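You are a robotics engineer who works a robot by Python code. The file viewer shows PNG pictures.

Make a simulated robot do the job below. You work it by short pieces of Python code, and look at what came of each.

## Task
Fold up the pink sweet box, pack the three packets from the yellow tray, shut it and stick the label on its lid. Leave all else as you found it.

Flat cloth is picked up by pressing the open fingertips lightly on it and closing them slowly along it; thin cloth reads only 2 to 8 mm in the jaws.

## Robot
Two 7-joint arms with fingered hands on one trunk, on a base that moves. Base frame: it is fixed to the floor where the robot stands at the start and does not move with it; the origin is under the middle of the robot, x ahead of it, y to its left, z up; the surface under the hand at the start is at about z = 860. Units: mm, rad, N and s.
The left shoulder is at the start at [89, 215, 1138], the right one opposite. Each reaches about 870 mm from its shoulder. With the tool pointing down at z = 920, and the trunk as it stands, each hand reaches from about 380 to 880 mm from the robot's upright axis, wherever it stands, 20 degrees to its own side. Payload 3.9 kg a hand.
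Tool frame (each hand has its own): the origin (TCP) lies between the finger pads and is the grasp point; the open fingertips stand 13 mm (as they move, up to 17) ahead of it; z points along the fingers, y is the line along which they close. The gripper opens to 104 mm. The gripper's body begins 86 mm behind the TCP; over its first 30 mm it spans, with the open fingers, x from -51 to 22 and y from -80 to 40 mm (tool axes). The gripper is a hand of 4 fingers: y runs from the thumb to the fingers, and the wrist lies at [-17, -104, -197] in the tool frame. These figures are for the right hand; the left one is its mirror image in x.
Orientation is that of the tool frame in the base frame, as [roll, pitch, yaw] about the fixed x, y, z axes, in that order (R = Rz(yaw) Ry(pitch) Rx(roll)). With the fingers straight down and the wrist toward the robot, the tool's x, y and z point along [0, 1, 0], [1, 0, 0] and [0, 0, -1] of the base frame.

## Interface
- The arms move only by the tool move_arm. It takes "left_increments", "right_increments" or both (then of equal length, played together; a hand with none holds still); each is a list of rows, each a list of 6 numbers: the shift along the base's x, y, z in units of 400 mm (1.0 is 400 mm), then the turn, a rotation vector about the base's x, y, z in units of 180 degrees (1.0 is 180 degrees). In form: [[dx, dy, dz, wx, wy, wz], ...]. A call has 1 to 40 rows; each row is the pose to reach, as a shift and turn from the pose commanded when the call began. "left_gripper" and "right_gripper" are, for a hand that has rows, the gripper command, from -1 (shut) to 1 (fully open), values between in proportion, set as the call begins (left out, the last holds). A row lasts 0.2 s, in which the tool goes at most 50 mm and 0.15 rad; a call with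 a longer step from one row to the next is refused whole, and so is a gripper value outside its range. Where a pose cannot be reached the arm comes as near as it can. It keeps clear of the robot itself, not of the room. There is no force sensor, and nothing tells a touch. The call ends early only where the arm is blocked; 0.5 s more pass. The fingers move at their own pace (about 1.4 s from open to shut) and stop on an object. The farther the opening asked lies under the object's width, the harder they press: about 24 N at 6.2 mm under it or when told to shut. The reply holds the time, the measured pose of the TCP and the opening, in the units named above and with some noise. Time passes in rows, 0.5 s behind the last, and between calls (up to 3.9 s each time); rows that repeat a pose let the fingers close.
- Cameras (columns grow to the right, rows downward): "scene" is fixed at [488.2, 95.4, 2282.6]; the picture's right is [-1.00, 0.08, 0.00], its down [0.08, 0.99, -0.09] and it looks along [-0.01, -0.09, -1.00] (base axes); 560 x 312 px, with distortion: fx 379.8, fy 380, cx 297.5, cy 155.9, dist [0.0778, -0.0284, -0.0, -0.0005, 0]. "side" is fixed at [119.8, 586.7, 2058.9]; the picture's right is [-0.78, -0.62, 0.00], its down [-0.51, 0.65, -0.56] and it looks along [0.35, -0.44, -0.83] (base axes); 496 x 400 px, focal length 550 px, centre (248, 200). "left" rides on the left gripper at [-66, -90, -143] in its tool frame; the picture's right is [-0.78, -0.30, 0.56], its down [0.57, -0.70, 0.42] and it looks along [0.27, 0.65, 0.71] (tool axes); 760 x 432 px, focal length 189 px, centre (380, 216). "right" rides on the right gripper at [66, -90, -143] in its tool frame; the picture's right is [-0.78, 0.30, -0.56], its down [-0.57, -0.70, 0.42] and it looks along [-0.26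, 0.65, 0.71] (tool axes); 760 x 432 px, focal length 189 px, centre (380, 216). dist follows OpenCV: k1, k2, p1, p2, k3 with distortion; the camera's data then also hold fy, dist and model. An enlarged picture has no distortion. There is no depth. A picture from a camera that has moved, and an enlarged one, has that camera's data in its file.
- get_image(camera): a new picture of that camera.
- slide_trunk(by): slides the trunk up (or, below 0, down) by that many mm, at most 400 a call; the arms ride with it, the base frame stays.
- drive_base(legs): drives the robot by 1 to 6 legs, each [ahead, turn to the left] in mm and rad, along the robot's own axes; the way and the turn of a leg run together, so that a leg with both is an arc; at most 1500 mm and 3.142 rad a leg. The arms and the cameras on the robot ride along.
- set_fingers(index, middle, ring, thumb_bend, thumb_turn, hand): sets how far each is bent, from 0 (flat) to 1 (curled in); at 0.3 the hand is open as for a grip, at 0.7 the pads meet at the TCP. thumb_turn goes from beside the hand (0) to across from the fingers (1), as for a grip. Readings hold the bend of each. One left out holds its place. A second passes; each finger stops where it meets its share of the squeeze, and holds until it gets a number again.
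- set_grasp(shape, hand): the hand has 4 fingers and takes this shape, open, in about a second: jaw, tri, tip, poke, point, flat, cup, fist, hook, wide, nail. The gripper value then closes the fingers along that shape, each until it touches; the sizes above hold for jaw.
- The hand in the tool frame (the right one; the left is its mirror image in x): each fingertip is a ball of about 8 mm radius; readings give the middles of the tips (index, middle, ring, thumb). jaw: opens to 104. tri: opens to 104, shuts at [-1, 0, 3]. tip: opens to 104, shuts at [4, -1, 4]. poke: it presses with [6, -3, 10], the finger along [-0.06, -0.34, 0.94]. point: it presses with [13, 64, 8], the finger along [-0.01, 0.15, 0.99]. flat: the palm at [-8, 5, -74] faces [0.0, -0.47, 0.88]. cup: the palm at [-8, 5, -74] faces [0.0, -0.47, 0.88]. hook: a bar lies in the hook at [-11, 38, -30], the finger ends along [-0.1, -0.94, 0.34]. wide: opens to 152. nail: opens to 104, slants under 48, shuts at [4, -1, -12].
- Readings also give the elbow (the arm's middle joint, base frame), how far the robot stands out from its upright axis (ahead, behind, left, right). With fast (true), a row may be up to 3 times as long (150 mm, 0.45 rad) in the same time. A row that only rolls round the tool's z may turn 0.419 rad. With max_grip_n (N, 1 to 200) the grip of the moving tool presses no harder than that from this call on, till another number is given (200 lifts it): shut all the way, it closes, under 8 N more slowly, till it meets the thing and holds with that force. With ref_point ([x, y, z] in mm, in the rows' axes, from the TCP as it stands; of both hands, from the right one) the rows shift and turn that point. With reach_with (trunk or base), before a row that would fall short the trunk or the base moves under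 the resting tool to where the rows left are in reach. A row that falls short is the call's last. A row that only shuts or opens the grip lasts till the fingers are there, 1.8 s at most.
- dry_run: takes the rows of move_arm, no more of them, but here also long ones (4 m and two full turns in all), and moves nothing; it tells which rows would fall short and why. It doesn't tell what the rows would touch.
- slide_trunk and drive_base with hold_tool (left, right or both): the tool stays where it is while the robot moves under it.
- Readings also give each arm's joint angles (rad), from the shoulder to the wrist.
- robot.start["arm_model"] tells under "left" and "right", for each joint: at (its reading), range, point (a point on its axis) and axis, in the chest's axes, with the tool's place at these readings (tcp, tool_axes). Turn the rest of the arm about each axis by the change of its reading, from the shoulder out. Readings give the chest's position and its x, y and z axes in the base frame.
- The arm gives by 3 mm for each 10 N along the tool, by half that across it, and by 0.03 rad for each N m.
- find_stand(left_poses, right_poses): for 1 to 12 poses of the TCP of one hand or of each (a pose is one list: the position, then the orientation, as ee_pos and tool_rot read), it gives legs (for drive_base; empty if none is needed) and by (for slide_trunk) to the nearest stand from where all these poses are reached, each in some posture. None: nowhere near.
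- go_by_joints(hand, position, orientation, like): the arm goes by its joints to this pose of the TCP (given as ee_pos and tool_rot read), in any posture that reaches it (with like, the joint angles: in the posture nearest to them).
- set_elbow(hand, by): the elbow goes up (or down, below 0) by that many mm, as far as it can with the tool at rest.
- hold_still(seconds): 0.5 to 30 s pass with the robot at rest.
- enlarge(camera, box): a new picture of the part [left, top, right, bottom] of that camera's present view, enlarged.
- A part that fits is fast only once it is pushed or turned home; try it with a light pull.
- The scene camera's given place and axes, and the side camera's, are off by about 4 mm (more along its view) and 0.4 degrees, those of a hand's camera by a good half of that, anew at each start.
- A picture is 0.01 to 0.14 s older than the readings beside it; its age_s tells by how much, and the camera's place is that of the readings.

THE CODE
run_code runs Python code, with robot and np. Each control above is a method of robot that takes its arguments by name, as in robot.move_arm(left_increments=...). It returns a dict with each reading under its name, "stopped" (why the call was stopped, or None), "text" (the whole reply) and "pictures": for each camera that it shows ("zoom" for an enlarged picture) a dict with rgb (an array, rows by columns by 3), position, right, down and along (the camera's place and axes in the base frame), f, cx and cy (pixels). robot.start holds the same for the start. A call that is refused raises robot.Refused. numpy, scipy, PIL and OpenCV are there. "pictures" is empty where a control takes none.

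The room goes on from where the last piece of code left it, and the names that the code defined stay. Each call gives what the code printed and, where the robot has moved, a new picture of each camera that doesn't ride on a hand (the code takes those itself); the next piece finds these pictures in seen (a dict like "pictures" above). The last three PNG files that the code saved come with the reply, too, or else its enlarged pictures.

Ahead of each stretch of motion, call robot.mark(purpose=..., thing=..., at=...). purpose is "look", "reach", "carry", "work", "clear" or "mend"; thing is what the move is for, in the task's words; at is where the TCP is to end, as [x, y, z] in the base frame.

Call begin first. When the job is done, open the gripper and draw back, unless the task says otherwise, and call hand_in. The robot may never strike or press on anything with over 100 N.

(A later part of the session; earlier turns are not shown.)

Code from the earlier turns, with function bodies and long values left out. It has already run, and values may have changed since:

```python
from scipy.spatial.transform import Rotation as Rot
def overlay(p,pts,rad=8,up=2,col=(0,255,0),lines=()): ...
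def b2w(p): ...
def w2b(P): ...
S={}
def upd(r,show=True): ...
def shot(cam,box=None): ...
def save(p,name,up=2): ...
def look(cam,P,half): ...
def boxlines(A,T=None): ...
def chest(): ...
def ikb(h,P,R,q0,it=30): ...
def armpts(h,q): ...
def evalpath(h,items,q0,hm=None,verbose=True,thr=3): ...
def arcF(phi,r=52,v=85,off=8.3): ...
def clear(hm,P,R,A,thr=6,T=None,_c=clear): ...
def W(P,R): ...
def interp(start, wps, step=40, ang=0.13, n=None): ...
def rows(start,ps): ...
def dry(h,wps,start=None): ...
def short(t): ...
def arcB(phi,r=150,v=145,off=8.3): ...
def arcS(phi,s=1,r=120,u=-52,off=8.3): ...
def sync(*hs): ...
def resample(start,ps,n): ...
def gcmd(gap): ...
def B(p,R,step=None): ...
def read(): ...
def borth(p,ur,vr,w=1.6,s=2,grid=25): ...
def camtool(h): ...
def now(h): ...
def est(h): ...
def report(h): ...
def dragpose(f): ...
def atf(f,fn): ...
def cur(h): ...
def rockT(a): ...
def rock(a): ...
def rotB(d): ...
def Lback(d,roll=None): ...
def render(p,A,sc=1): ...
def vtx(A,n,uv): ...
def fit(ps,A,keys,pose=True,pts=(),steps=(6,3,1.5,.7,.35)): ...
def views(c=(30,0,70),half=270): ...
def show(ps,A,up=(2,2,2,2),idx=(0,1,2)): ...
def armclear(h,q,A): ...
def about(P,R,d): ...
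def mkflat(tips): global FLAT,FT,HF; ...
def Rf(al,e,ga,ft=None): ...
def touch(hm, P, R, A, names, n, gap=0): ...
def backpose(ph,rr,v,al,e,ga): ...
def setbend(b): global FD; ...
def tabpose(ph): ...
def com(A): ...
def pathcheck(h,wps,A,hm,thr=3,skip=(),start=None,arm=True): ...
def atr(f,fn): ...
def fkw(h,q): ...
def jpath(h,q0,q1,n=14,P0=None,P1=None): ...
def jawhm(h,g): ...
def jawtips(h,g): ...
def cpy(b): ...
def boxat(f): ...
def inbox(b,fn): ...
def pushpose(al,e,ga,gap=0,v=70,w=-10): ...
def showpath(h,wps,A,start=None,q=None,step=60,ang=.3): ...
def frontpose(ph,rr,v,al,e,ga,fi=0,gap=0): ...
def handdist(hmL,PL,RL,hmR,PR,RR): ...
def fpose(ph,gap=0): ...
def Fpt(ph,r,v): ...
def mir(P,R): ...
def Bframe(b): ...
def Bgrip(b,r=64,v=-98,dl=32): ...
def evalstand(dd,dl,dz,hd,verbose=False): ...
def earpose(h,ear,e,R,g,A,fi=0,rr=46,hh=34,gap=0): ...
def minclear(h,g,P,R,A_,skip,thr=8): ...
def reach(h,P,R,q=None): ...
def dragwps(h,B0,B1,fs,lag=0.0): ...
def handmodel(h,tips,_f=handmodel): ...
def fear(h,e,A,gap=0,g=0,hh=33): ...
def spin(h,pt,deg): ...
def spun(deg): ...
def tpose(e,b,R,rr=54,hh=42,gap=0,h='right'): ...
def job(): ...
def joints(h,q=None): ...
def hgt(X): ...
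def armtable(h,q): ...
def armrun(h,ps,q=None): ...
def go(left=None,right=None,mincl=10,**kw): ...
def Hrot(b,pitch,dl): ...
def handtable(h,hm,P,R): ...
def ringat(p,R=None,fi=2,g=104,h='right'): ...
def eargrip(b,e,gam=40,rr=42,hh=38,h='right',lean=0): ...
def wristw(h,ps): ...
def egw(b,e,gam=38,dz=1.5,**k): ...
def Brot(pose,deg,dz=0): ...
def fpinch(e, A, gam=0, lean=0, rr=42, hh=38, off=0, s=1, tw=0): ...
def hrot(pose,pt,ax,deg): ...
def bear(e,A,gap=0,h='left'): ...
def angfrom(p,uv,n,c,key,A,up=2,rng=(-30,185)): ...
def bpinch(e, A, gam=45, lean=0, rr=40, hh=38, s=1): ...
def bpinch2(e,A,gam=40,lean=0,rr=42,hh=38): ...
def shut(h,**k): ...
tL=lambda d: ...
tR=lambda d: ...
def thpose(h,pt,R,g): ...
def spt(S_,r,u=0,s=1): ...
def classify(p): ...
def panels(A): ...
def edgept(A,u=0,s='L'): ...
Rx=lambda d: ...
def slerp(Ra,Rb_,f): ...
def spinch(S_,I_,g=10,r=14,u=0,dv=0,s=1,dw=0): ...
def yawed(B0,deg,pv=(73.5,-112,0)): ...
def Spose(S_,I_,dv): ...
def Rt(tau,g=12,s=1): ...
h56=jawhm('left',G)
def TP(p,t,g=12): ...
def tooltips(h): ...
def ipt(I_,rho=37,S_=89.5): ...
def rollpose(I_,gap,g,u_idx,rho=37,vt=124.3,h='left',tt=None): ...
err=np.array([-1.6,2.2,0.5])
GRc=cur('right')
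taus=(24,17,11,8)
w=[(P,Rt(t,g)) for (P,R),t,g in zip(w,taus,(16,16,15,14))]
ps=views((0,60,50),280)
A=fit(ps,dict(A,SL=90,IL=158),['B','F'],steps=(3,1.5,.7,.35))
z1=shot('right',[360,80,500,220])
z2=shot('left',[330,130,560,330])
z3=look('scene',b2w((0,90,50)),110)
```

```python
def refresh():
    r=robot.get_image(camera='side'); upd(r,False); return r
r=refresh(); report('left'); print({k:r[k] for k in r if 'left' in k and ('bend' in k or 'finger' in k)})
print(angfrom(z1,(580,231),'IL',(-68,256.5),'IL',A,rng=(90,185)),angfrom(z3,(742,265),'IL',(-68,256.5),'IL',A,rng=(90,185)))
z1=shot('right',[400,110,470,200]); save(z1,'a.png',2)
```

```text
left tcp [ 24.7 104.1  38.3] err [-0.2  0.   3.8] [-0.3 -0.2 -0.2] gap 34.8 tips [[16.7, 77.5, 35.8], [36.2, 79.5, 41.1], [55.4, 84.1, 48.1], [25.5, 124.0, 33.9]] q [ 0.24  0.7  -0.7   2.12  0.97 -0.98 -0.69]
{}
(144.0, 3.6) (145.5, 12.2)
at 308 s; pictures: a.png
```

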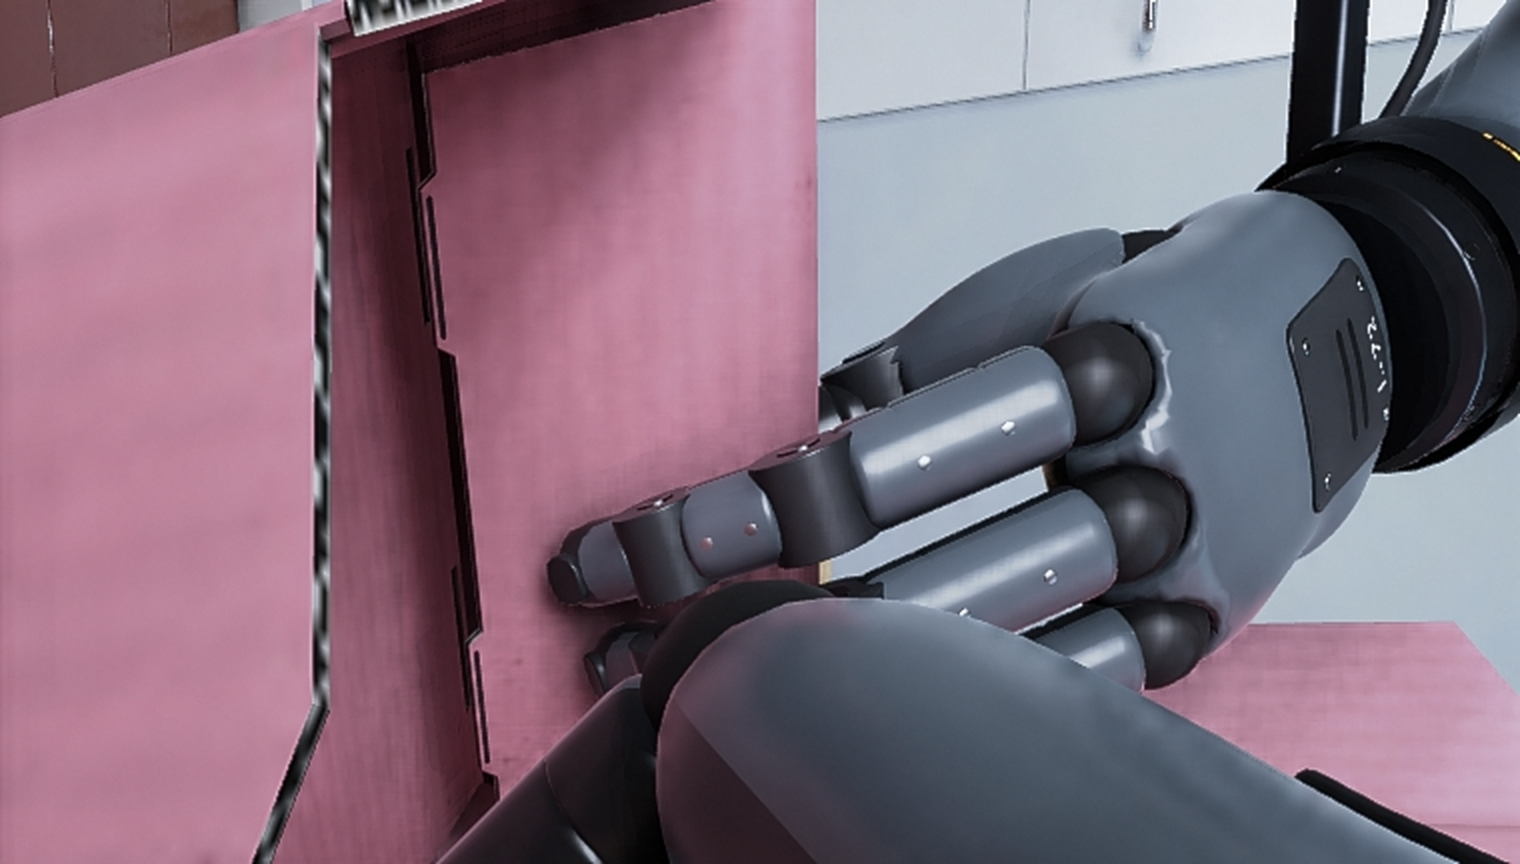

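```python
P0,R0=cur('left'); print(P0)
w=[((25.3,103.3,37.8),Rt(6,14)),((25.3,103.6,37.2),Rt(4,14)),((25.3,104.2,36.2),Rt(2.5,13.5)),((25.3,105,35.2),Rt(1,13)),((25.3,105.5,34.6),Rt(0,13))]
print(np.round(Rot.from_matrix(R0@Rt(8,14).T).as_rotvec(degrees=True),1))
go(left=[B(*p) for p in w],lg=12)
r=refresh(); report('left')
A.update(IL=165)
z1=shot('right',[360,80,500,220]); z2=shot('left',[330,130,560,330]); z3=look('scene',b2w((0,90,50)),110)
for z,n in zip((z1,z2,z3),'abc'): overlay(z,[],up=2,lines=boxlines(A)).save(n+'.png')
```

```text
[ 24.95 104.1   34.47]
[-0.   0.  -0.1]
left arm over table 634 margin 0.4
t 311.9 rows 5
left tcp [ 24.  106.8  37.5] err [-1.3  1.3  2.9] [-0.4 -0.1 -0.1] gap 30.7 tips [[15.8, 83.5, 32.0], [35.5, 84.6, 36.8], [54.2, 87.6, 44.4], [24.0, 127.1, 36.0]] q [ 0.32  0.68 -0.75  2.11  0.88 -1.11 -0.59]
left tcp [ 24.  106.8  37.5] err [-1.3  1.3  2.9] [-0.4 -0.1 -0.1] gap 30.7 tips [[15.8, 83.5, 32.0], [35.5, 84.6, 36.8], [54.2, 87.6, 44.4], [24.0, 127.1, 36.0]] q [ 0.32  0.68 -0.75  2.11  0.88 -1.11 -0.59]
at 312 s; pictures: scene, side, a.png, b.png, c.png
```

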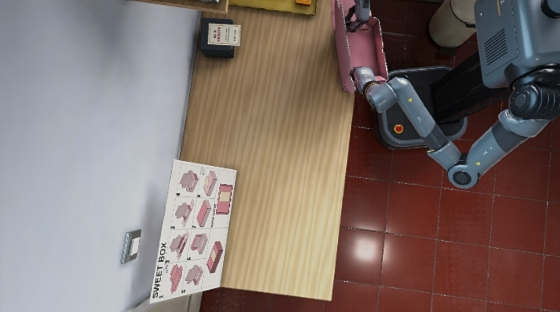

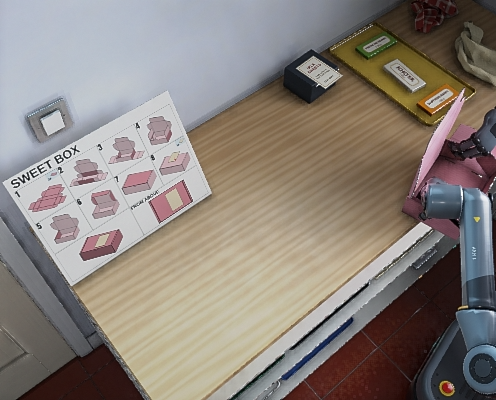

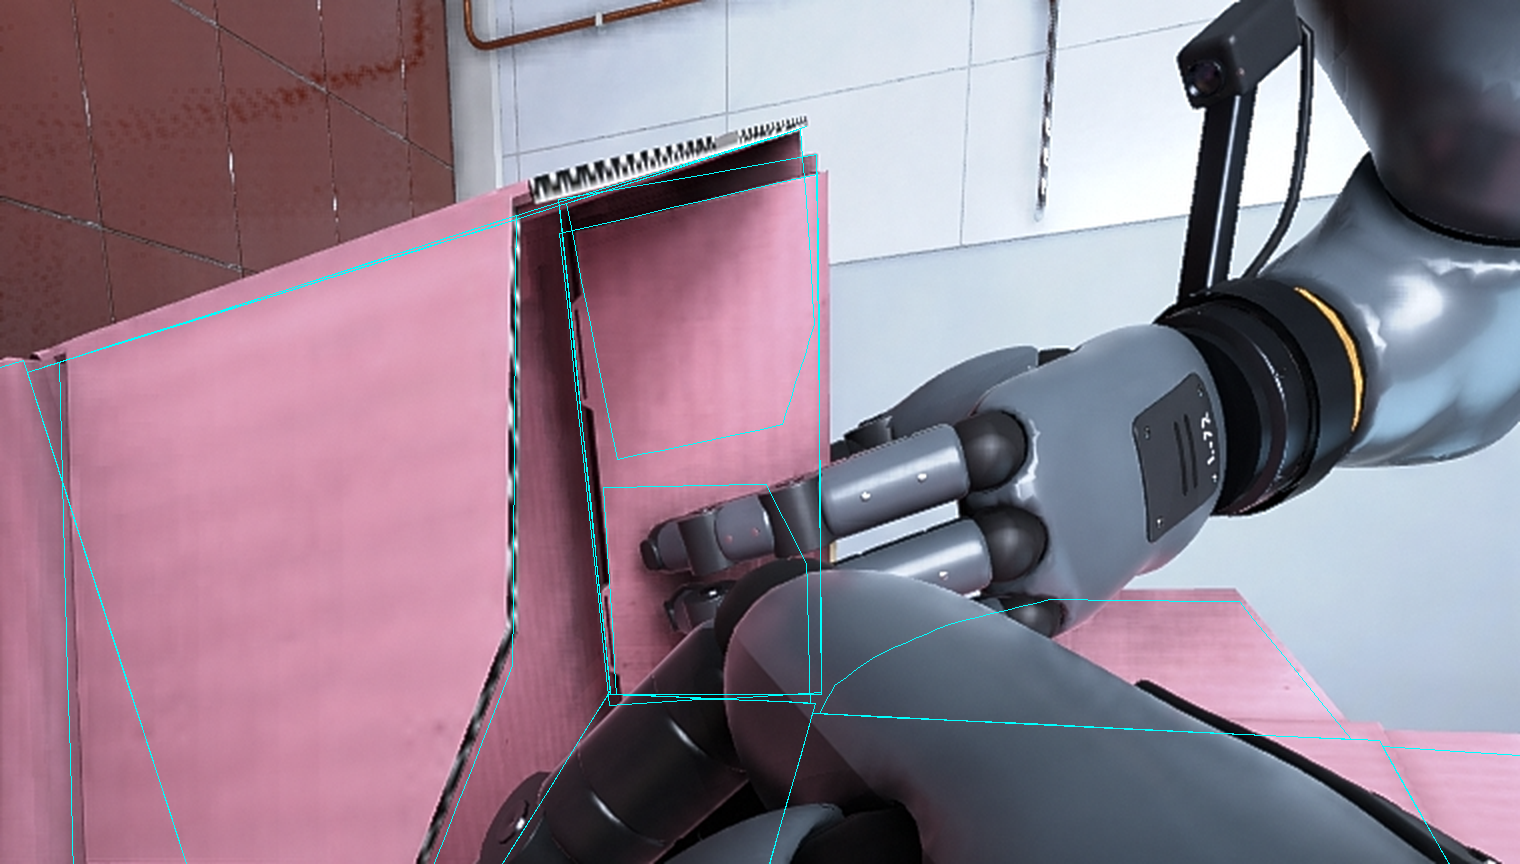

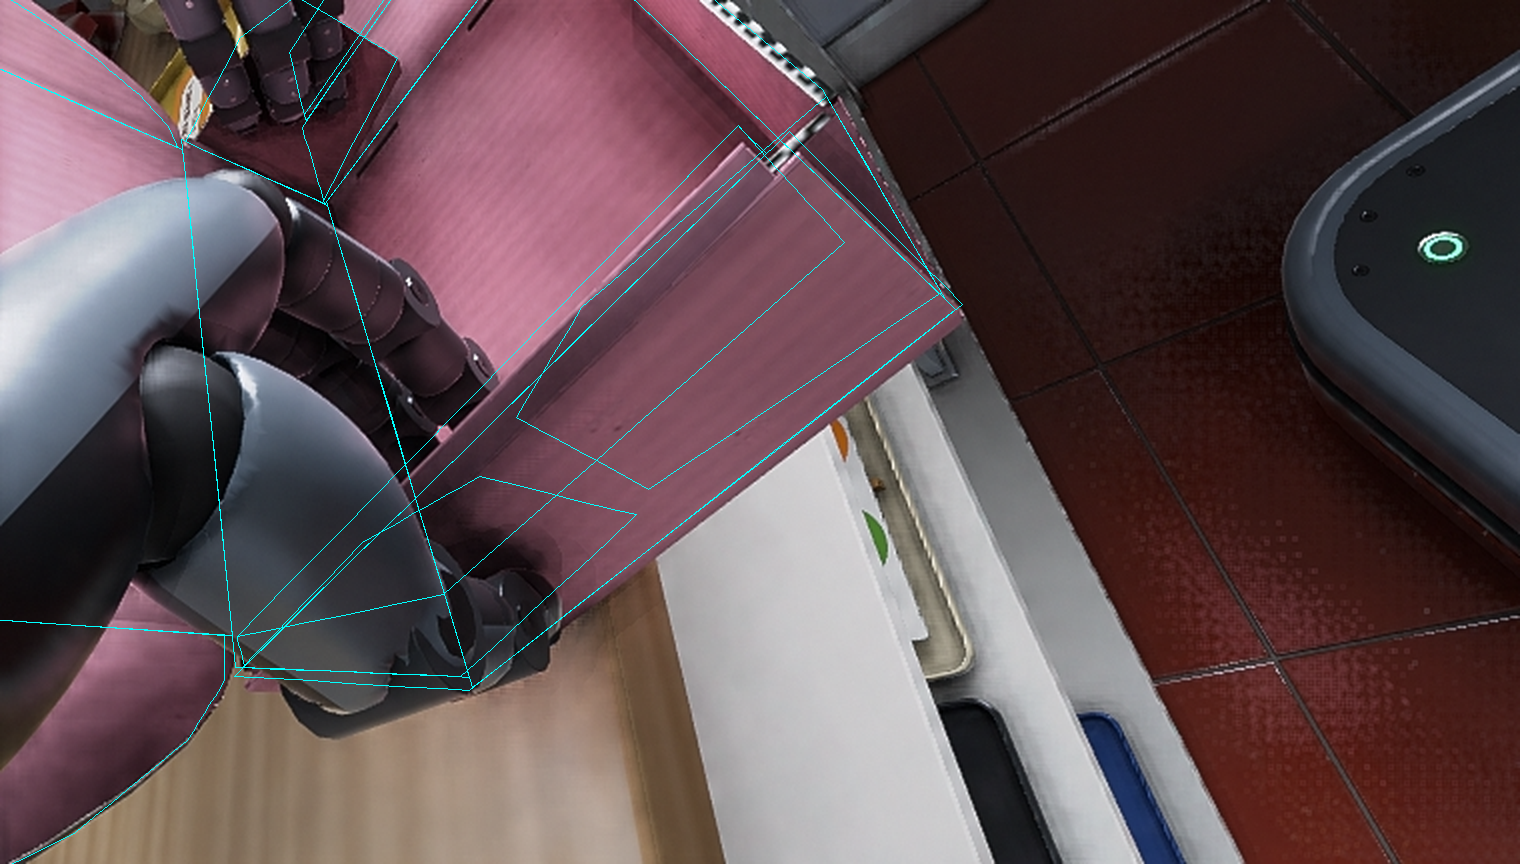

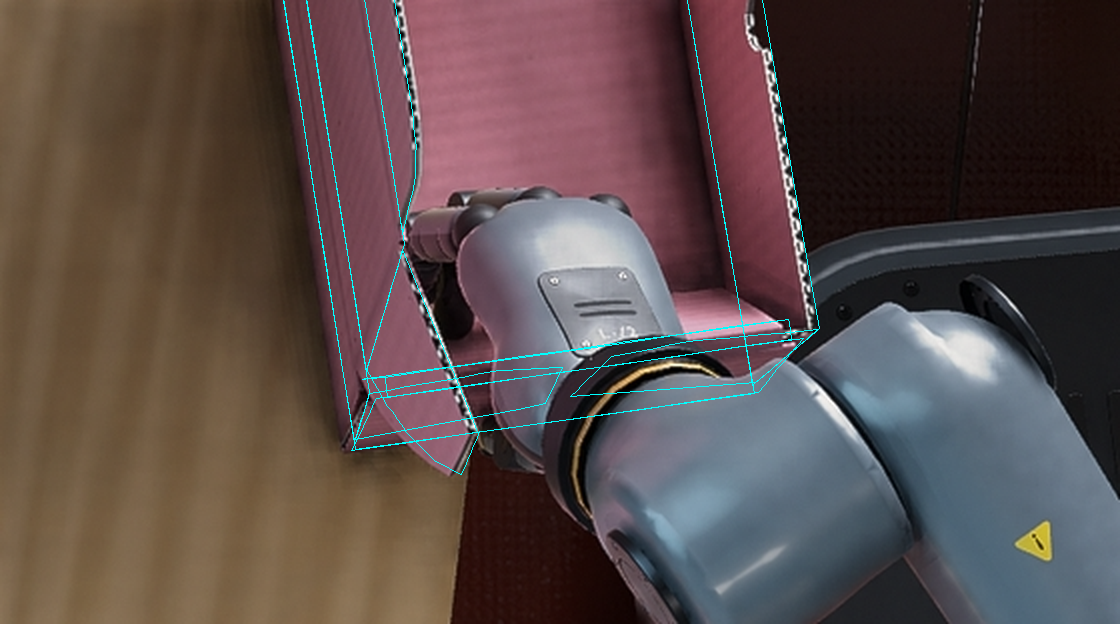

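```python
w=[((25.3,105.8,36.6),Rt(-0.5,13)),((25.3,106.5,36.6),Rt(-1,13)),((25.3,107,36.4),Rt(-1.5,13)),((25.3,107.5,36.2),Rt(-2,13))]
go(left=[B(*p) for p in w],lg=0,max_grip_n=200)
r=shut('left'); print(r['text'][:1500])
```

```text
left arm over table 646 margin 0.41
t 313.2 rows 4
left tcp [ 24.  108.   37.6] err [-1.3  0.5  1.4] [-0.5  0.1  0.1] gap 25.6 tips [[16.7, 86.3, 30.9], [34.8, 88.3, 36.1], [54.1, 90.7, 44.1], [24.5, 126.1, 36.2]] q [ 0.34  0.68 -0.77  2.11  0.86 -1.14 -0.57]
left tcp [ 22.4 108.9  36.8] err [-2.9  1.4  0.6] [-0.4  0.2 -0. ] gap 22.8 tips [[14.8, 88.8, 31.0], [33.0, 90.2, 35.0], [52.6, 94.6, 43.4], [23.1, 126.2, 35.2]] q [ 0.34  0.68 -0.77  2.11  0.86 -1.14 -0.57]
t: 313.9
left_ee_pos: [225.9, -274.4, 899.7]
left_tool_rot: [-3.113, -0.224, 0.055]
left_finger_gap: 22.8
left_shape: jaw
left_bend: [0.61, 0.62, 0.65, 0.61, 1.0]
left_fingertips: [[-8.6, 20.3, 3.4], [10.1, 18.8, 3.6], [31.0, 14.1, -0.1], [0.2, -17.2, 2.1]]
left_joint angles: [0.34, 0.675, -0.77, 2.11, 0.855, -1.143, -0.569]
left_elbow: [-47.5, 71.0, 1057.2]
right_ee_pos: [251.9, -501.4, 900.9]
right_tool_rot: [-3.118, 0.685, -2.828]
right_finger_gap: 0.0
right_shape: jaw
right_bend: [0.7, 0.71, 0.71, 0.7, 1.0]
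right_fingertips: [[7.5, 4.6, 4.2], [-11.4, 5.4, 1.5], [-30.6, 5.6, -0.2], [-0.3, -9.6, 3.1]]
right_joint angles: [0.36, 1.388, -0.997, 1.841, -0.784, 0.463, 0.7]
right_elbow: [-84.1, -804.7, 1209.6]
left joints allow a turn about the tool's z of: [3.84, -1.745]
trunk travel left (down, up): [-723.0, 217.0]
robot x, y, heading: [-236.2, -309.4, 0.01]
stands out: [518.0, 240.0, 457.0, 563.0]
chest position: [-235.7, -309.8, 1271.0]
chest axes: [[1.0, 0.0091, 0.0003], [-0.0091, 1.0, 0.0001], [-0.0003, -0.0001, 1.0]]
at 314 s; pictures: scene, side
```

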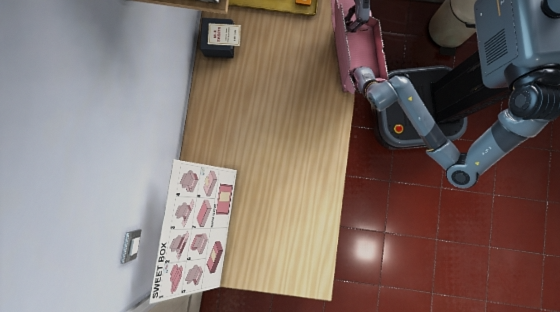

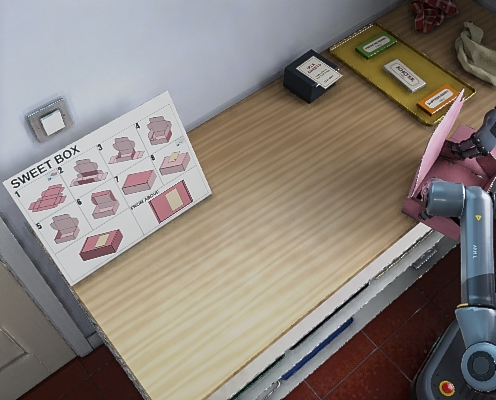

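```python
r=refresh(); print(r['t']); report('left')
z1=shot('right',[400,110,470,200]); z2=shot('left',[330,130,560,330]); z3=look('scene',b2w((0,90,50)),110)
r=refresh(); print(r['t']); report('left')
A.update(IL=165)
for z,n in zip((z1,z2,z3),'abc'): overlay(z,[],up=2,lines=boxlines(A)).save(n+'.png')
```

```text
Traceback (most recent call last):
  File "code192", line 1, in <module>
    r=refresh(); print(r['t']); report('left')
                       ~^^^^^
KeyError: 't'
at 314 s; pictures: none, as the robot has not moved
```

```python
print(r.keys())
def wait(s):
    r=robot.hold_still(seconds=s); upd(r,False); return r
wait(1.0); report('left')
z1=shot('right',[400,110,470,200]); z2=shot('left',[330,130,560,330]); z3=look('scene',b2w((0,90,50)),110)
A.update(IL=165)
for z,n in zip((z1,z2,z3),'abc'): overlay(z,[],up=2,lines=boxlines(A)).save(n+'.png')
```

```text
dict_keys(['stopped', 'text', 'taken', 'pictures'])
left tcp [ 22.7 109.2  37.3] err [-2.6  1.7  1.1] [-0.2 -0.1 -0. ] gap 20.4 tips [[15.8, 89.9, 31.3], [34.4, 91.5, 35.2], [52.9, 94.9, 44.0], [23.2, 125.9, 35.8]] q [ 0.34  0.68 -0.77  2.11  0.85 -1.15 -0.57]
at 315 s; pictures: scene, side, a.png, b.png, c.png
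```

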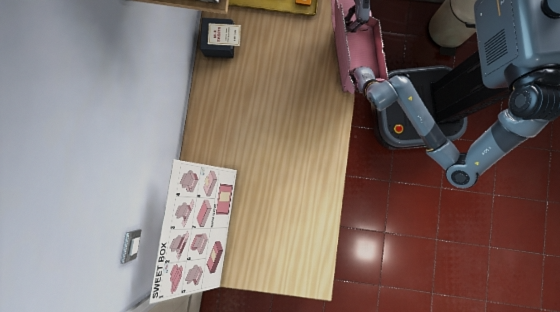

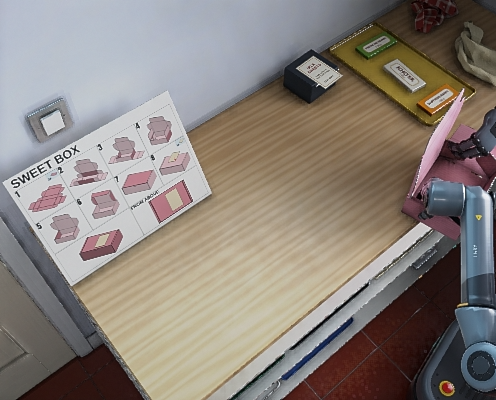

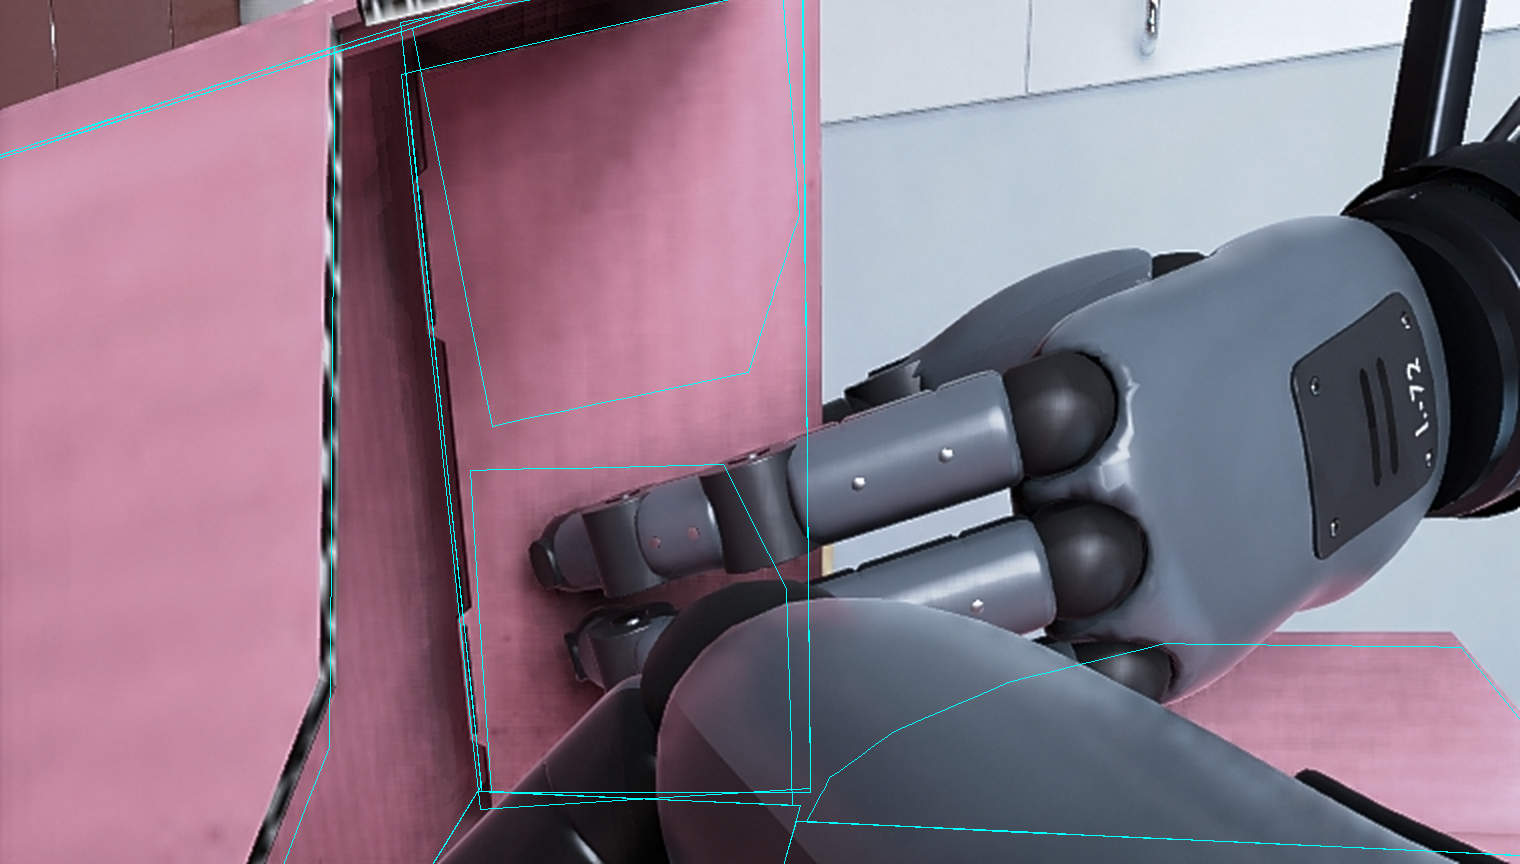

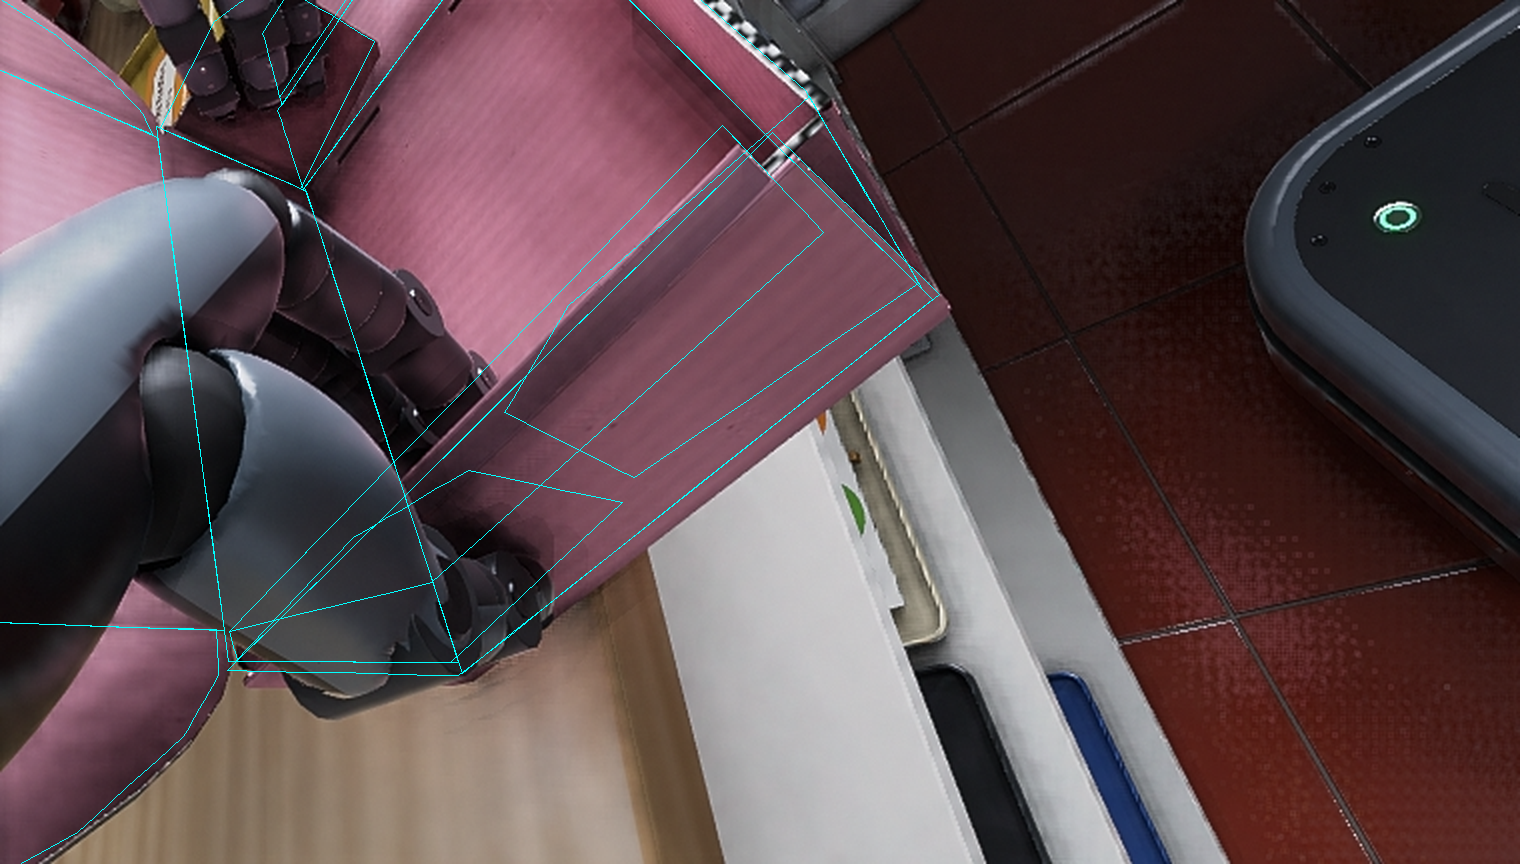

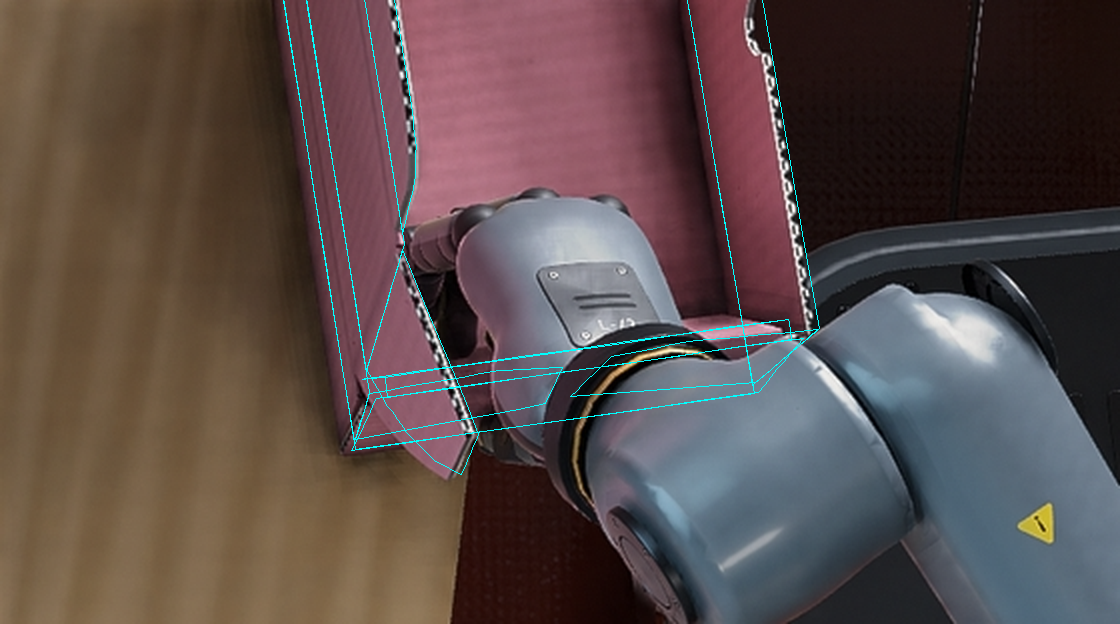

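```python
w=[((25.3,108+0.3*k,36.1-0.1*k),Rt(-2.2-0.3*k,13)) for k in range(1,7)]
go(left=[B(*p) for p in w])
print(S['left_bend'])
z1=shot('right',[400,110,470,200]); z3=look('side',b2w((0,90,40)),110)
A.update(IL=170)
for z,n in zip((z1,z3),'ab'): overlay(z,[],up=2,lines=[]).save(n+'.png')
```

```text
left arm over table 649 margin 0.41
t 316.5 rows 6
left tcp [ 23.8 111.1  35.7] err [-1.5  1.3  0.2] [-0.5 -0.1 -0.1] gap 18.6 tips [[16.6, 93.2, 28.5], [35.5, 94.0, 33.5], [54.1, 96.6, 41.8], [23.6, 125.1, 35.8]] q [ 0.35  0.67 -0.78  2.11  0.83 -1.17 -0.56]
[0.62, 0.63, 0.65, 0.63, 1.0]
at 317 s; pictures: scene, side, a.png, b.png
```

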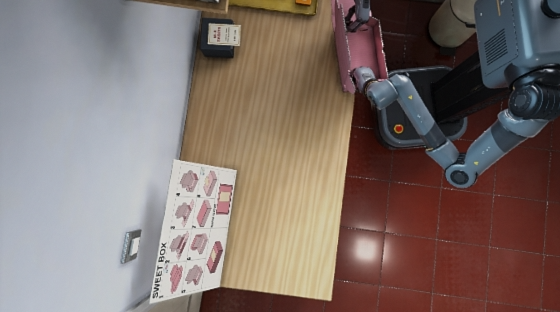

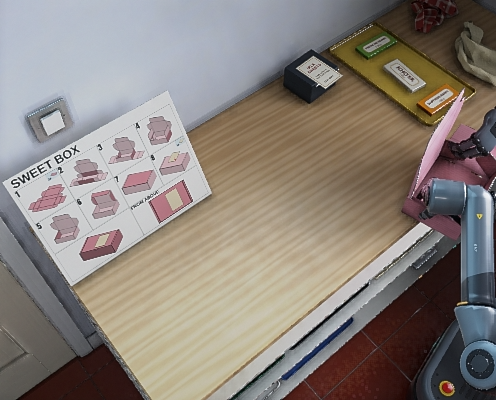

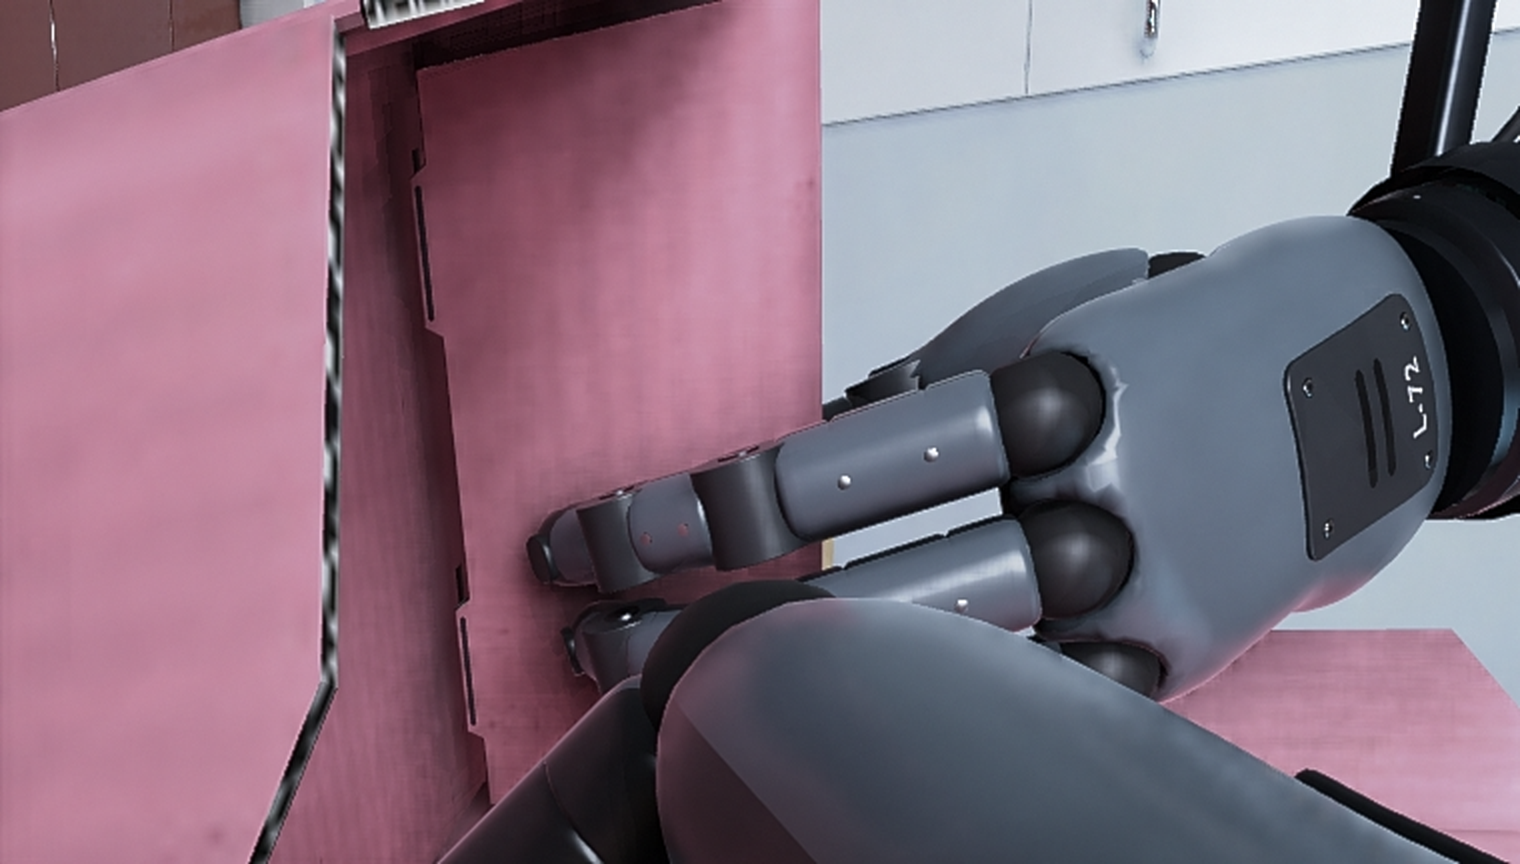

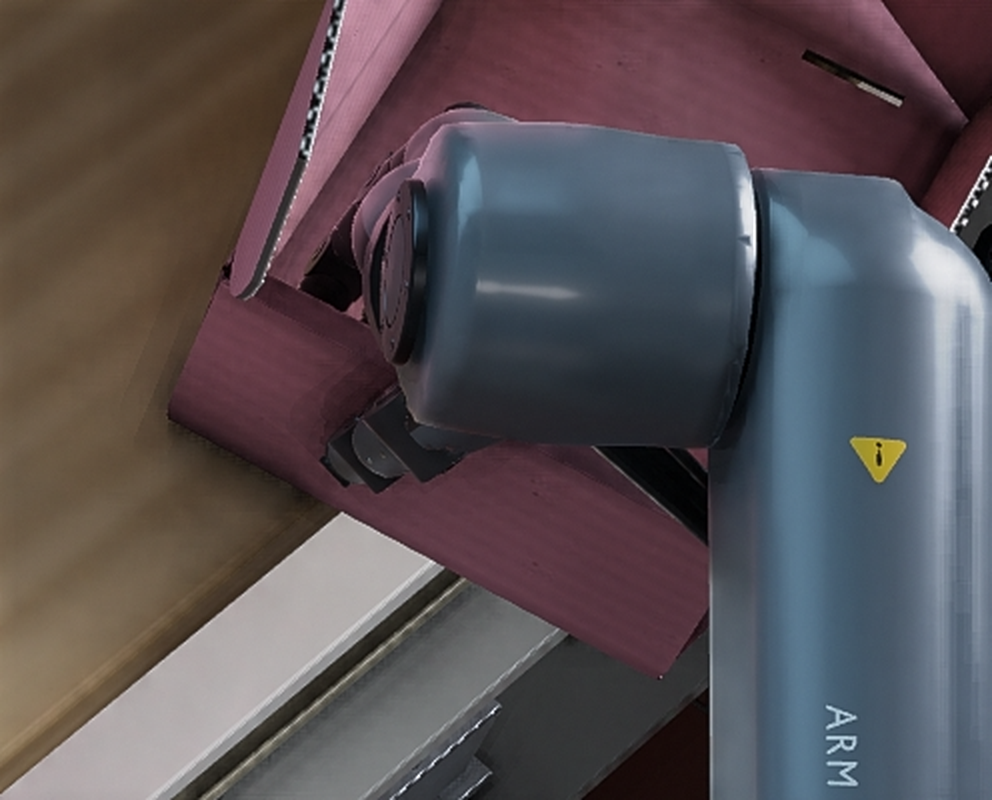

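```python
w=[((25.3,109.8+0.15*k,35.5-0.07*k),Rt(-4-0.1*k,13)) for k in range(1,13)]
go(left=[B(*p) for p in w])
print(S['left_bend'])
z1=shot('right',[400,110,470,200]); save(z1,'a.png',2)
```

```text
left arm over table 651 margin 0.41
t 319.1 rows 12
left tcp [ 23.5 111.8  36.7] err [-1.8  0.2  2.1] [-0.6 -0.  -0.3] gap 17.5 tips [[16.1, 94.1, 29.3], [35.0, 94.8, 34.3], [53.7, 97.1, 42.6], [23.3, 125.8, 37.1]] q [ 0.36  0.67 -0.79  2.11  0.83 -1.18 -0.55]
[0.62, 0.63, 0.66, 0.63, 1.0]
at 319 s; pictures: scene, side, a.png
```

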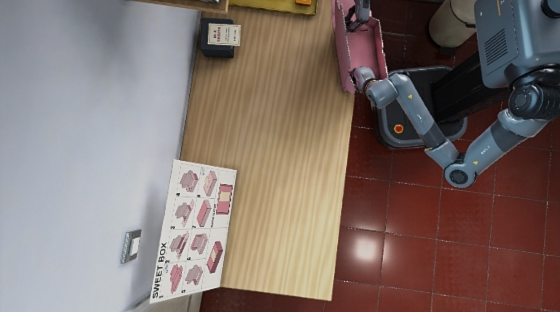

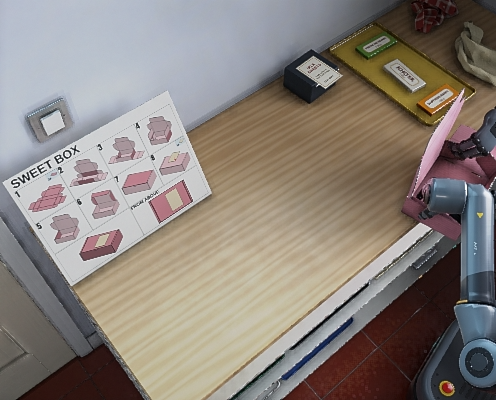

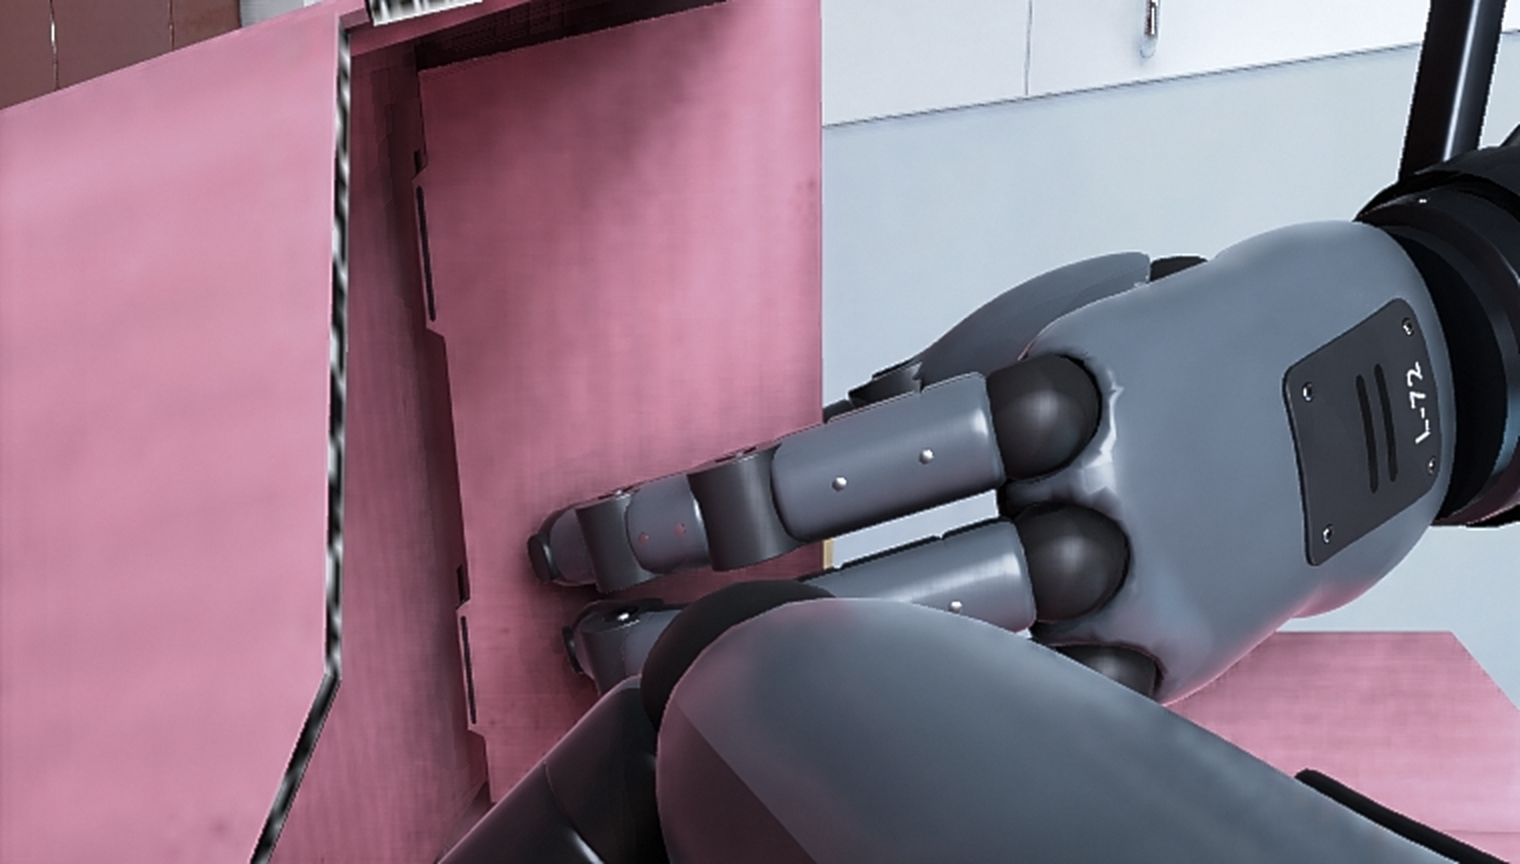

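```python
r=robot.set_fingers(index=0.85,middle=0.85,ring=0.85,thumb_bend=0.85,hand='left'); upd(r,False); print(r['text'][:420]); report('left')
z1=shot('right',[400,110,470,200]); save(z1,'a.png',2)
```

```text
t: 320.2
left_ee_pos: [226.7, -271.3, 900.0]
left_tool_rot: [-3.055, -0.226, 0.038]
left_finger_gap: 18.6
left_shape: fingers
left_bend: [0.64, 0.65, 0.69, 0.7, 1.0]
left_fingertips: [[-8.3, 16.2, 2.9], [10.5, 15.3, 3.5], [29.3, 11.8, -1.1], [-0.3, -15.4, 4.8]]
left_joint angles: [0.368, 0.672, -0.792, 2.108, 0.829, -1.19, -0.546]
left_elbow: [-41.4, 67.4, 1057.1]
right_ee_pos: [251.8, -501.6, 900.8]
right_tool_rot: 
left tcp [ 22.9 111.6  37.5] err [-2.4  0.   2.8] [-0.4  0.  -0.2] gap 18.6 tips [[15.4, 95.9, 31.5], [33.9, 96.4, 35.2], [51.2, 99.1, 44.1], [23.8, 127.4, 34.1]] q [ 0.37  0.67 -0.79  2.11  0.83 -1.19 -0.55]
at 320 s; pictures: scene, side, a.png
```

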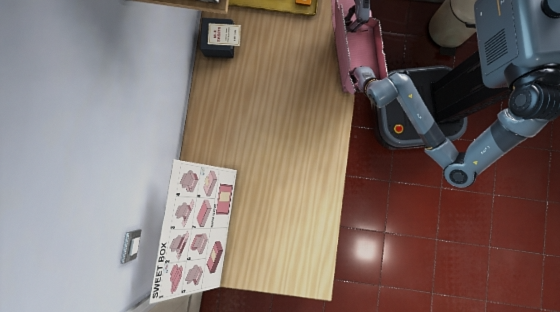

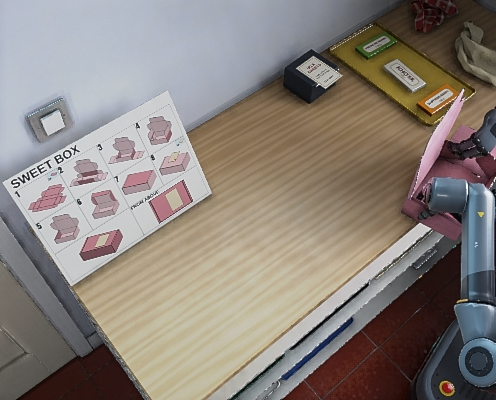

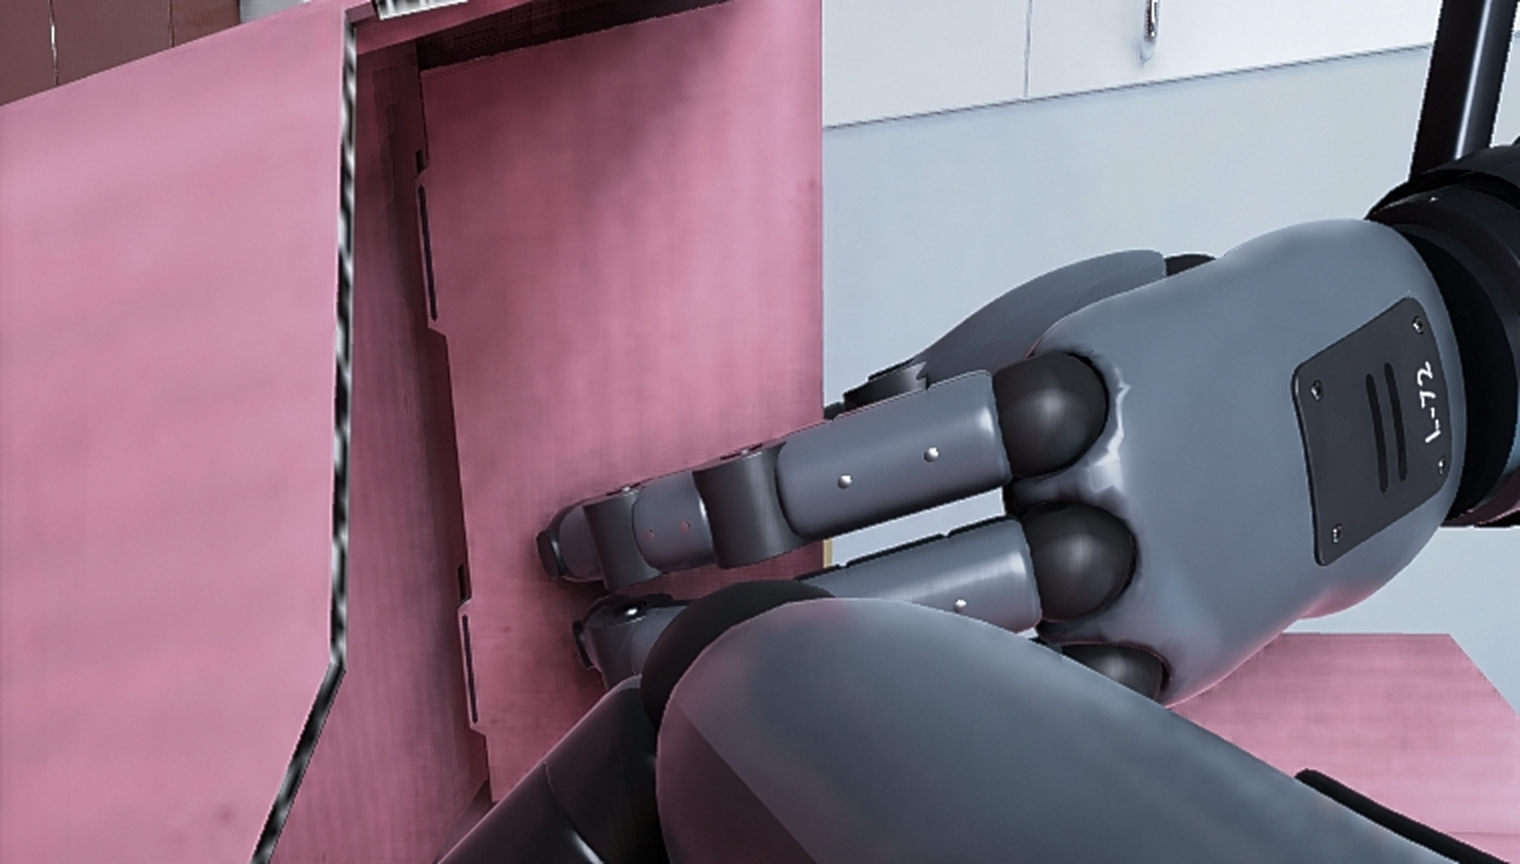

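```python
ps=views((0,60,50),280)
A=fit(ps,dict(A,IL=168),['B','F'],steps=(3,1.5,.7,.35))
report('left')
z1=look('right',b2w((-40,100,8)),25); z2=look('left',b2w((-70,110,66)),18); z3=look('side',b2w((60,110,66)),40)
for z,n in zip((z1,z2,z3),'abc'): overlay(z,[],up=2,lines=boxlines(A) if n!='a' else []).save(n+'.png')
```

```text
{'B': 87.3, 'lid': 0.0, 'wL': 17, 'wR': 0, 'tuck': 0, 'SL': 90, 'SR': 0, 'F': 83.0, 'eFL': 92, 'eFR': 58, 'eBR': 76, 'eBL': 92, 'IL': 168, 'roll': 0} shift [-0.  4.  0.] dth -0.6 edge u -1.2
left tcp [ 21.8 107.9  37.5] err [-2.4  0.   2.8] [-0.4  0.  -0.2] gap 18.6 tips [[14.5, 92.1, 31.5], [33.0, 92.8, 35.2], [50.2, 95.6, 44.1], [22.5, 123.6, 34.1]] q [ 0.37  0.67 -0.79  2.11  0.83 -1.19 -0.55]
at 320 s; pictures: a.png, b.png, c.png
```

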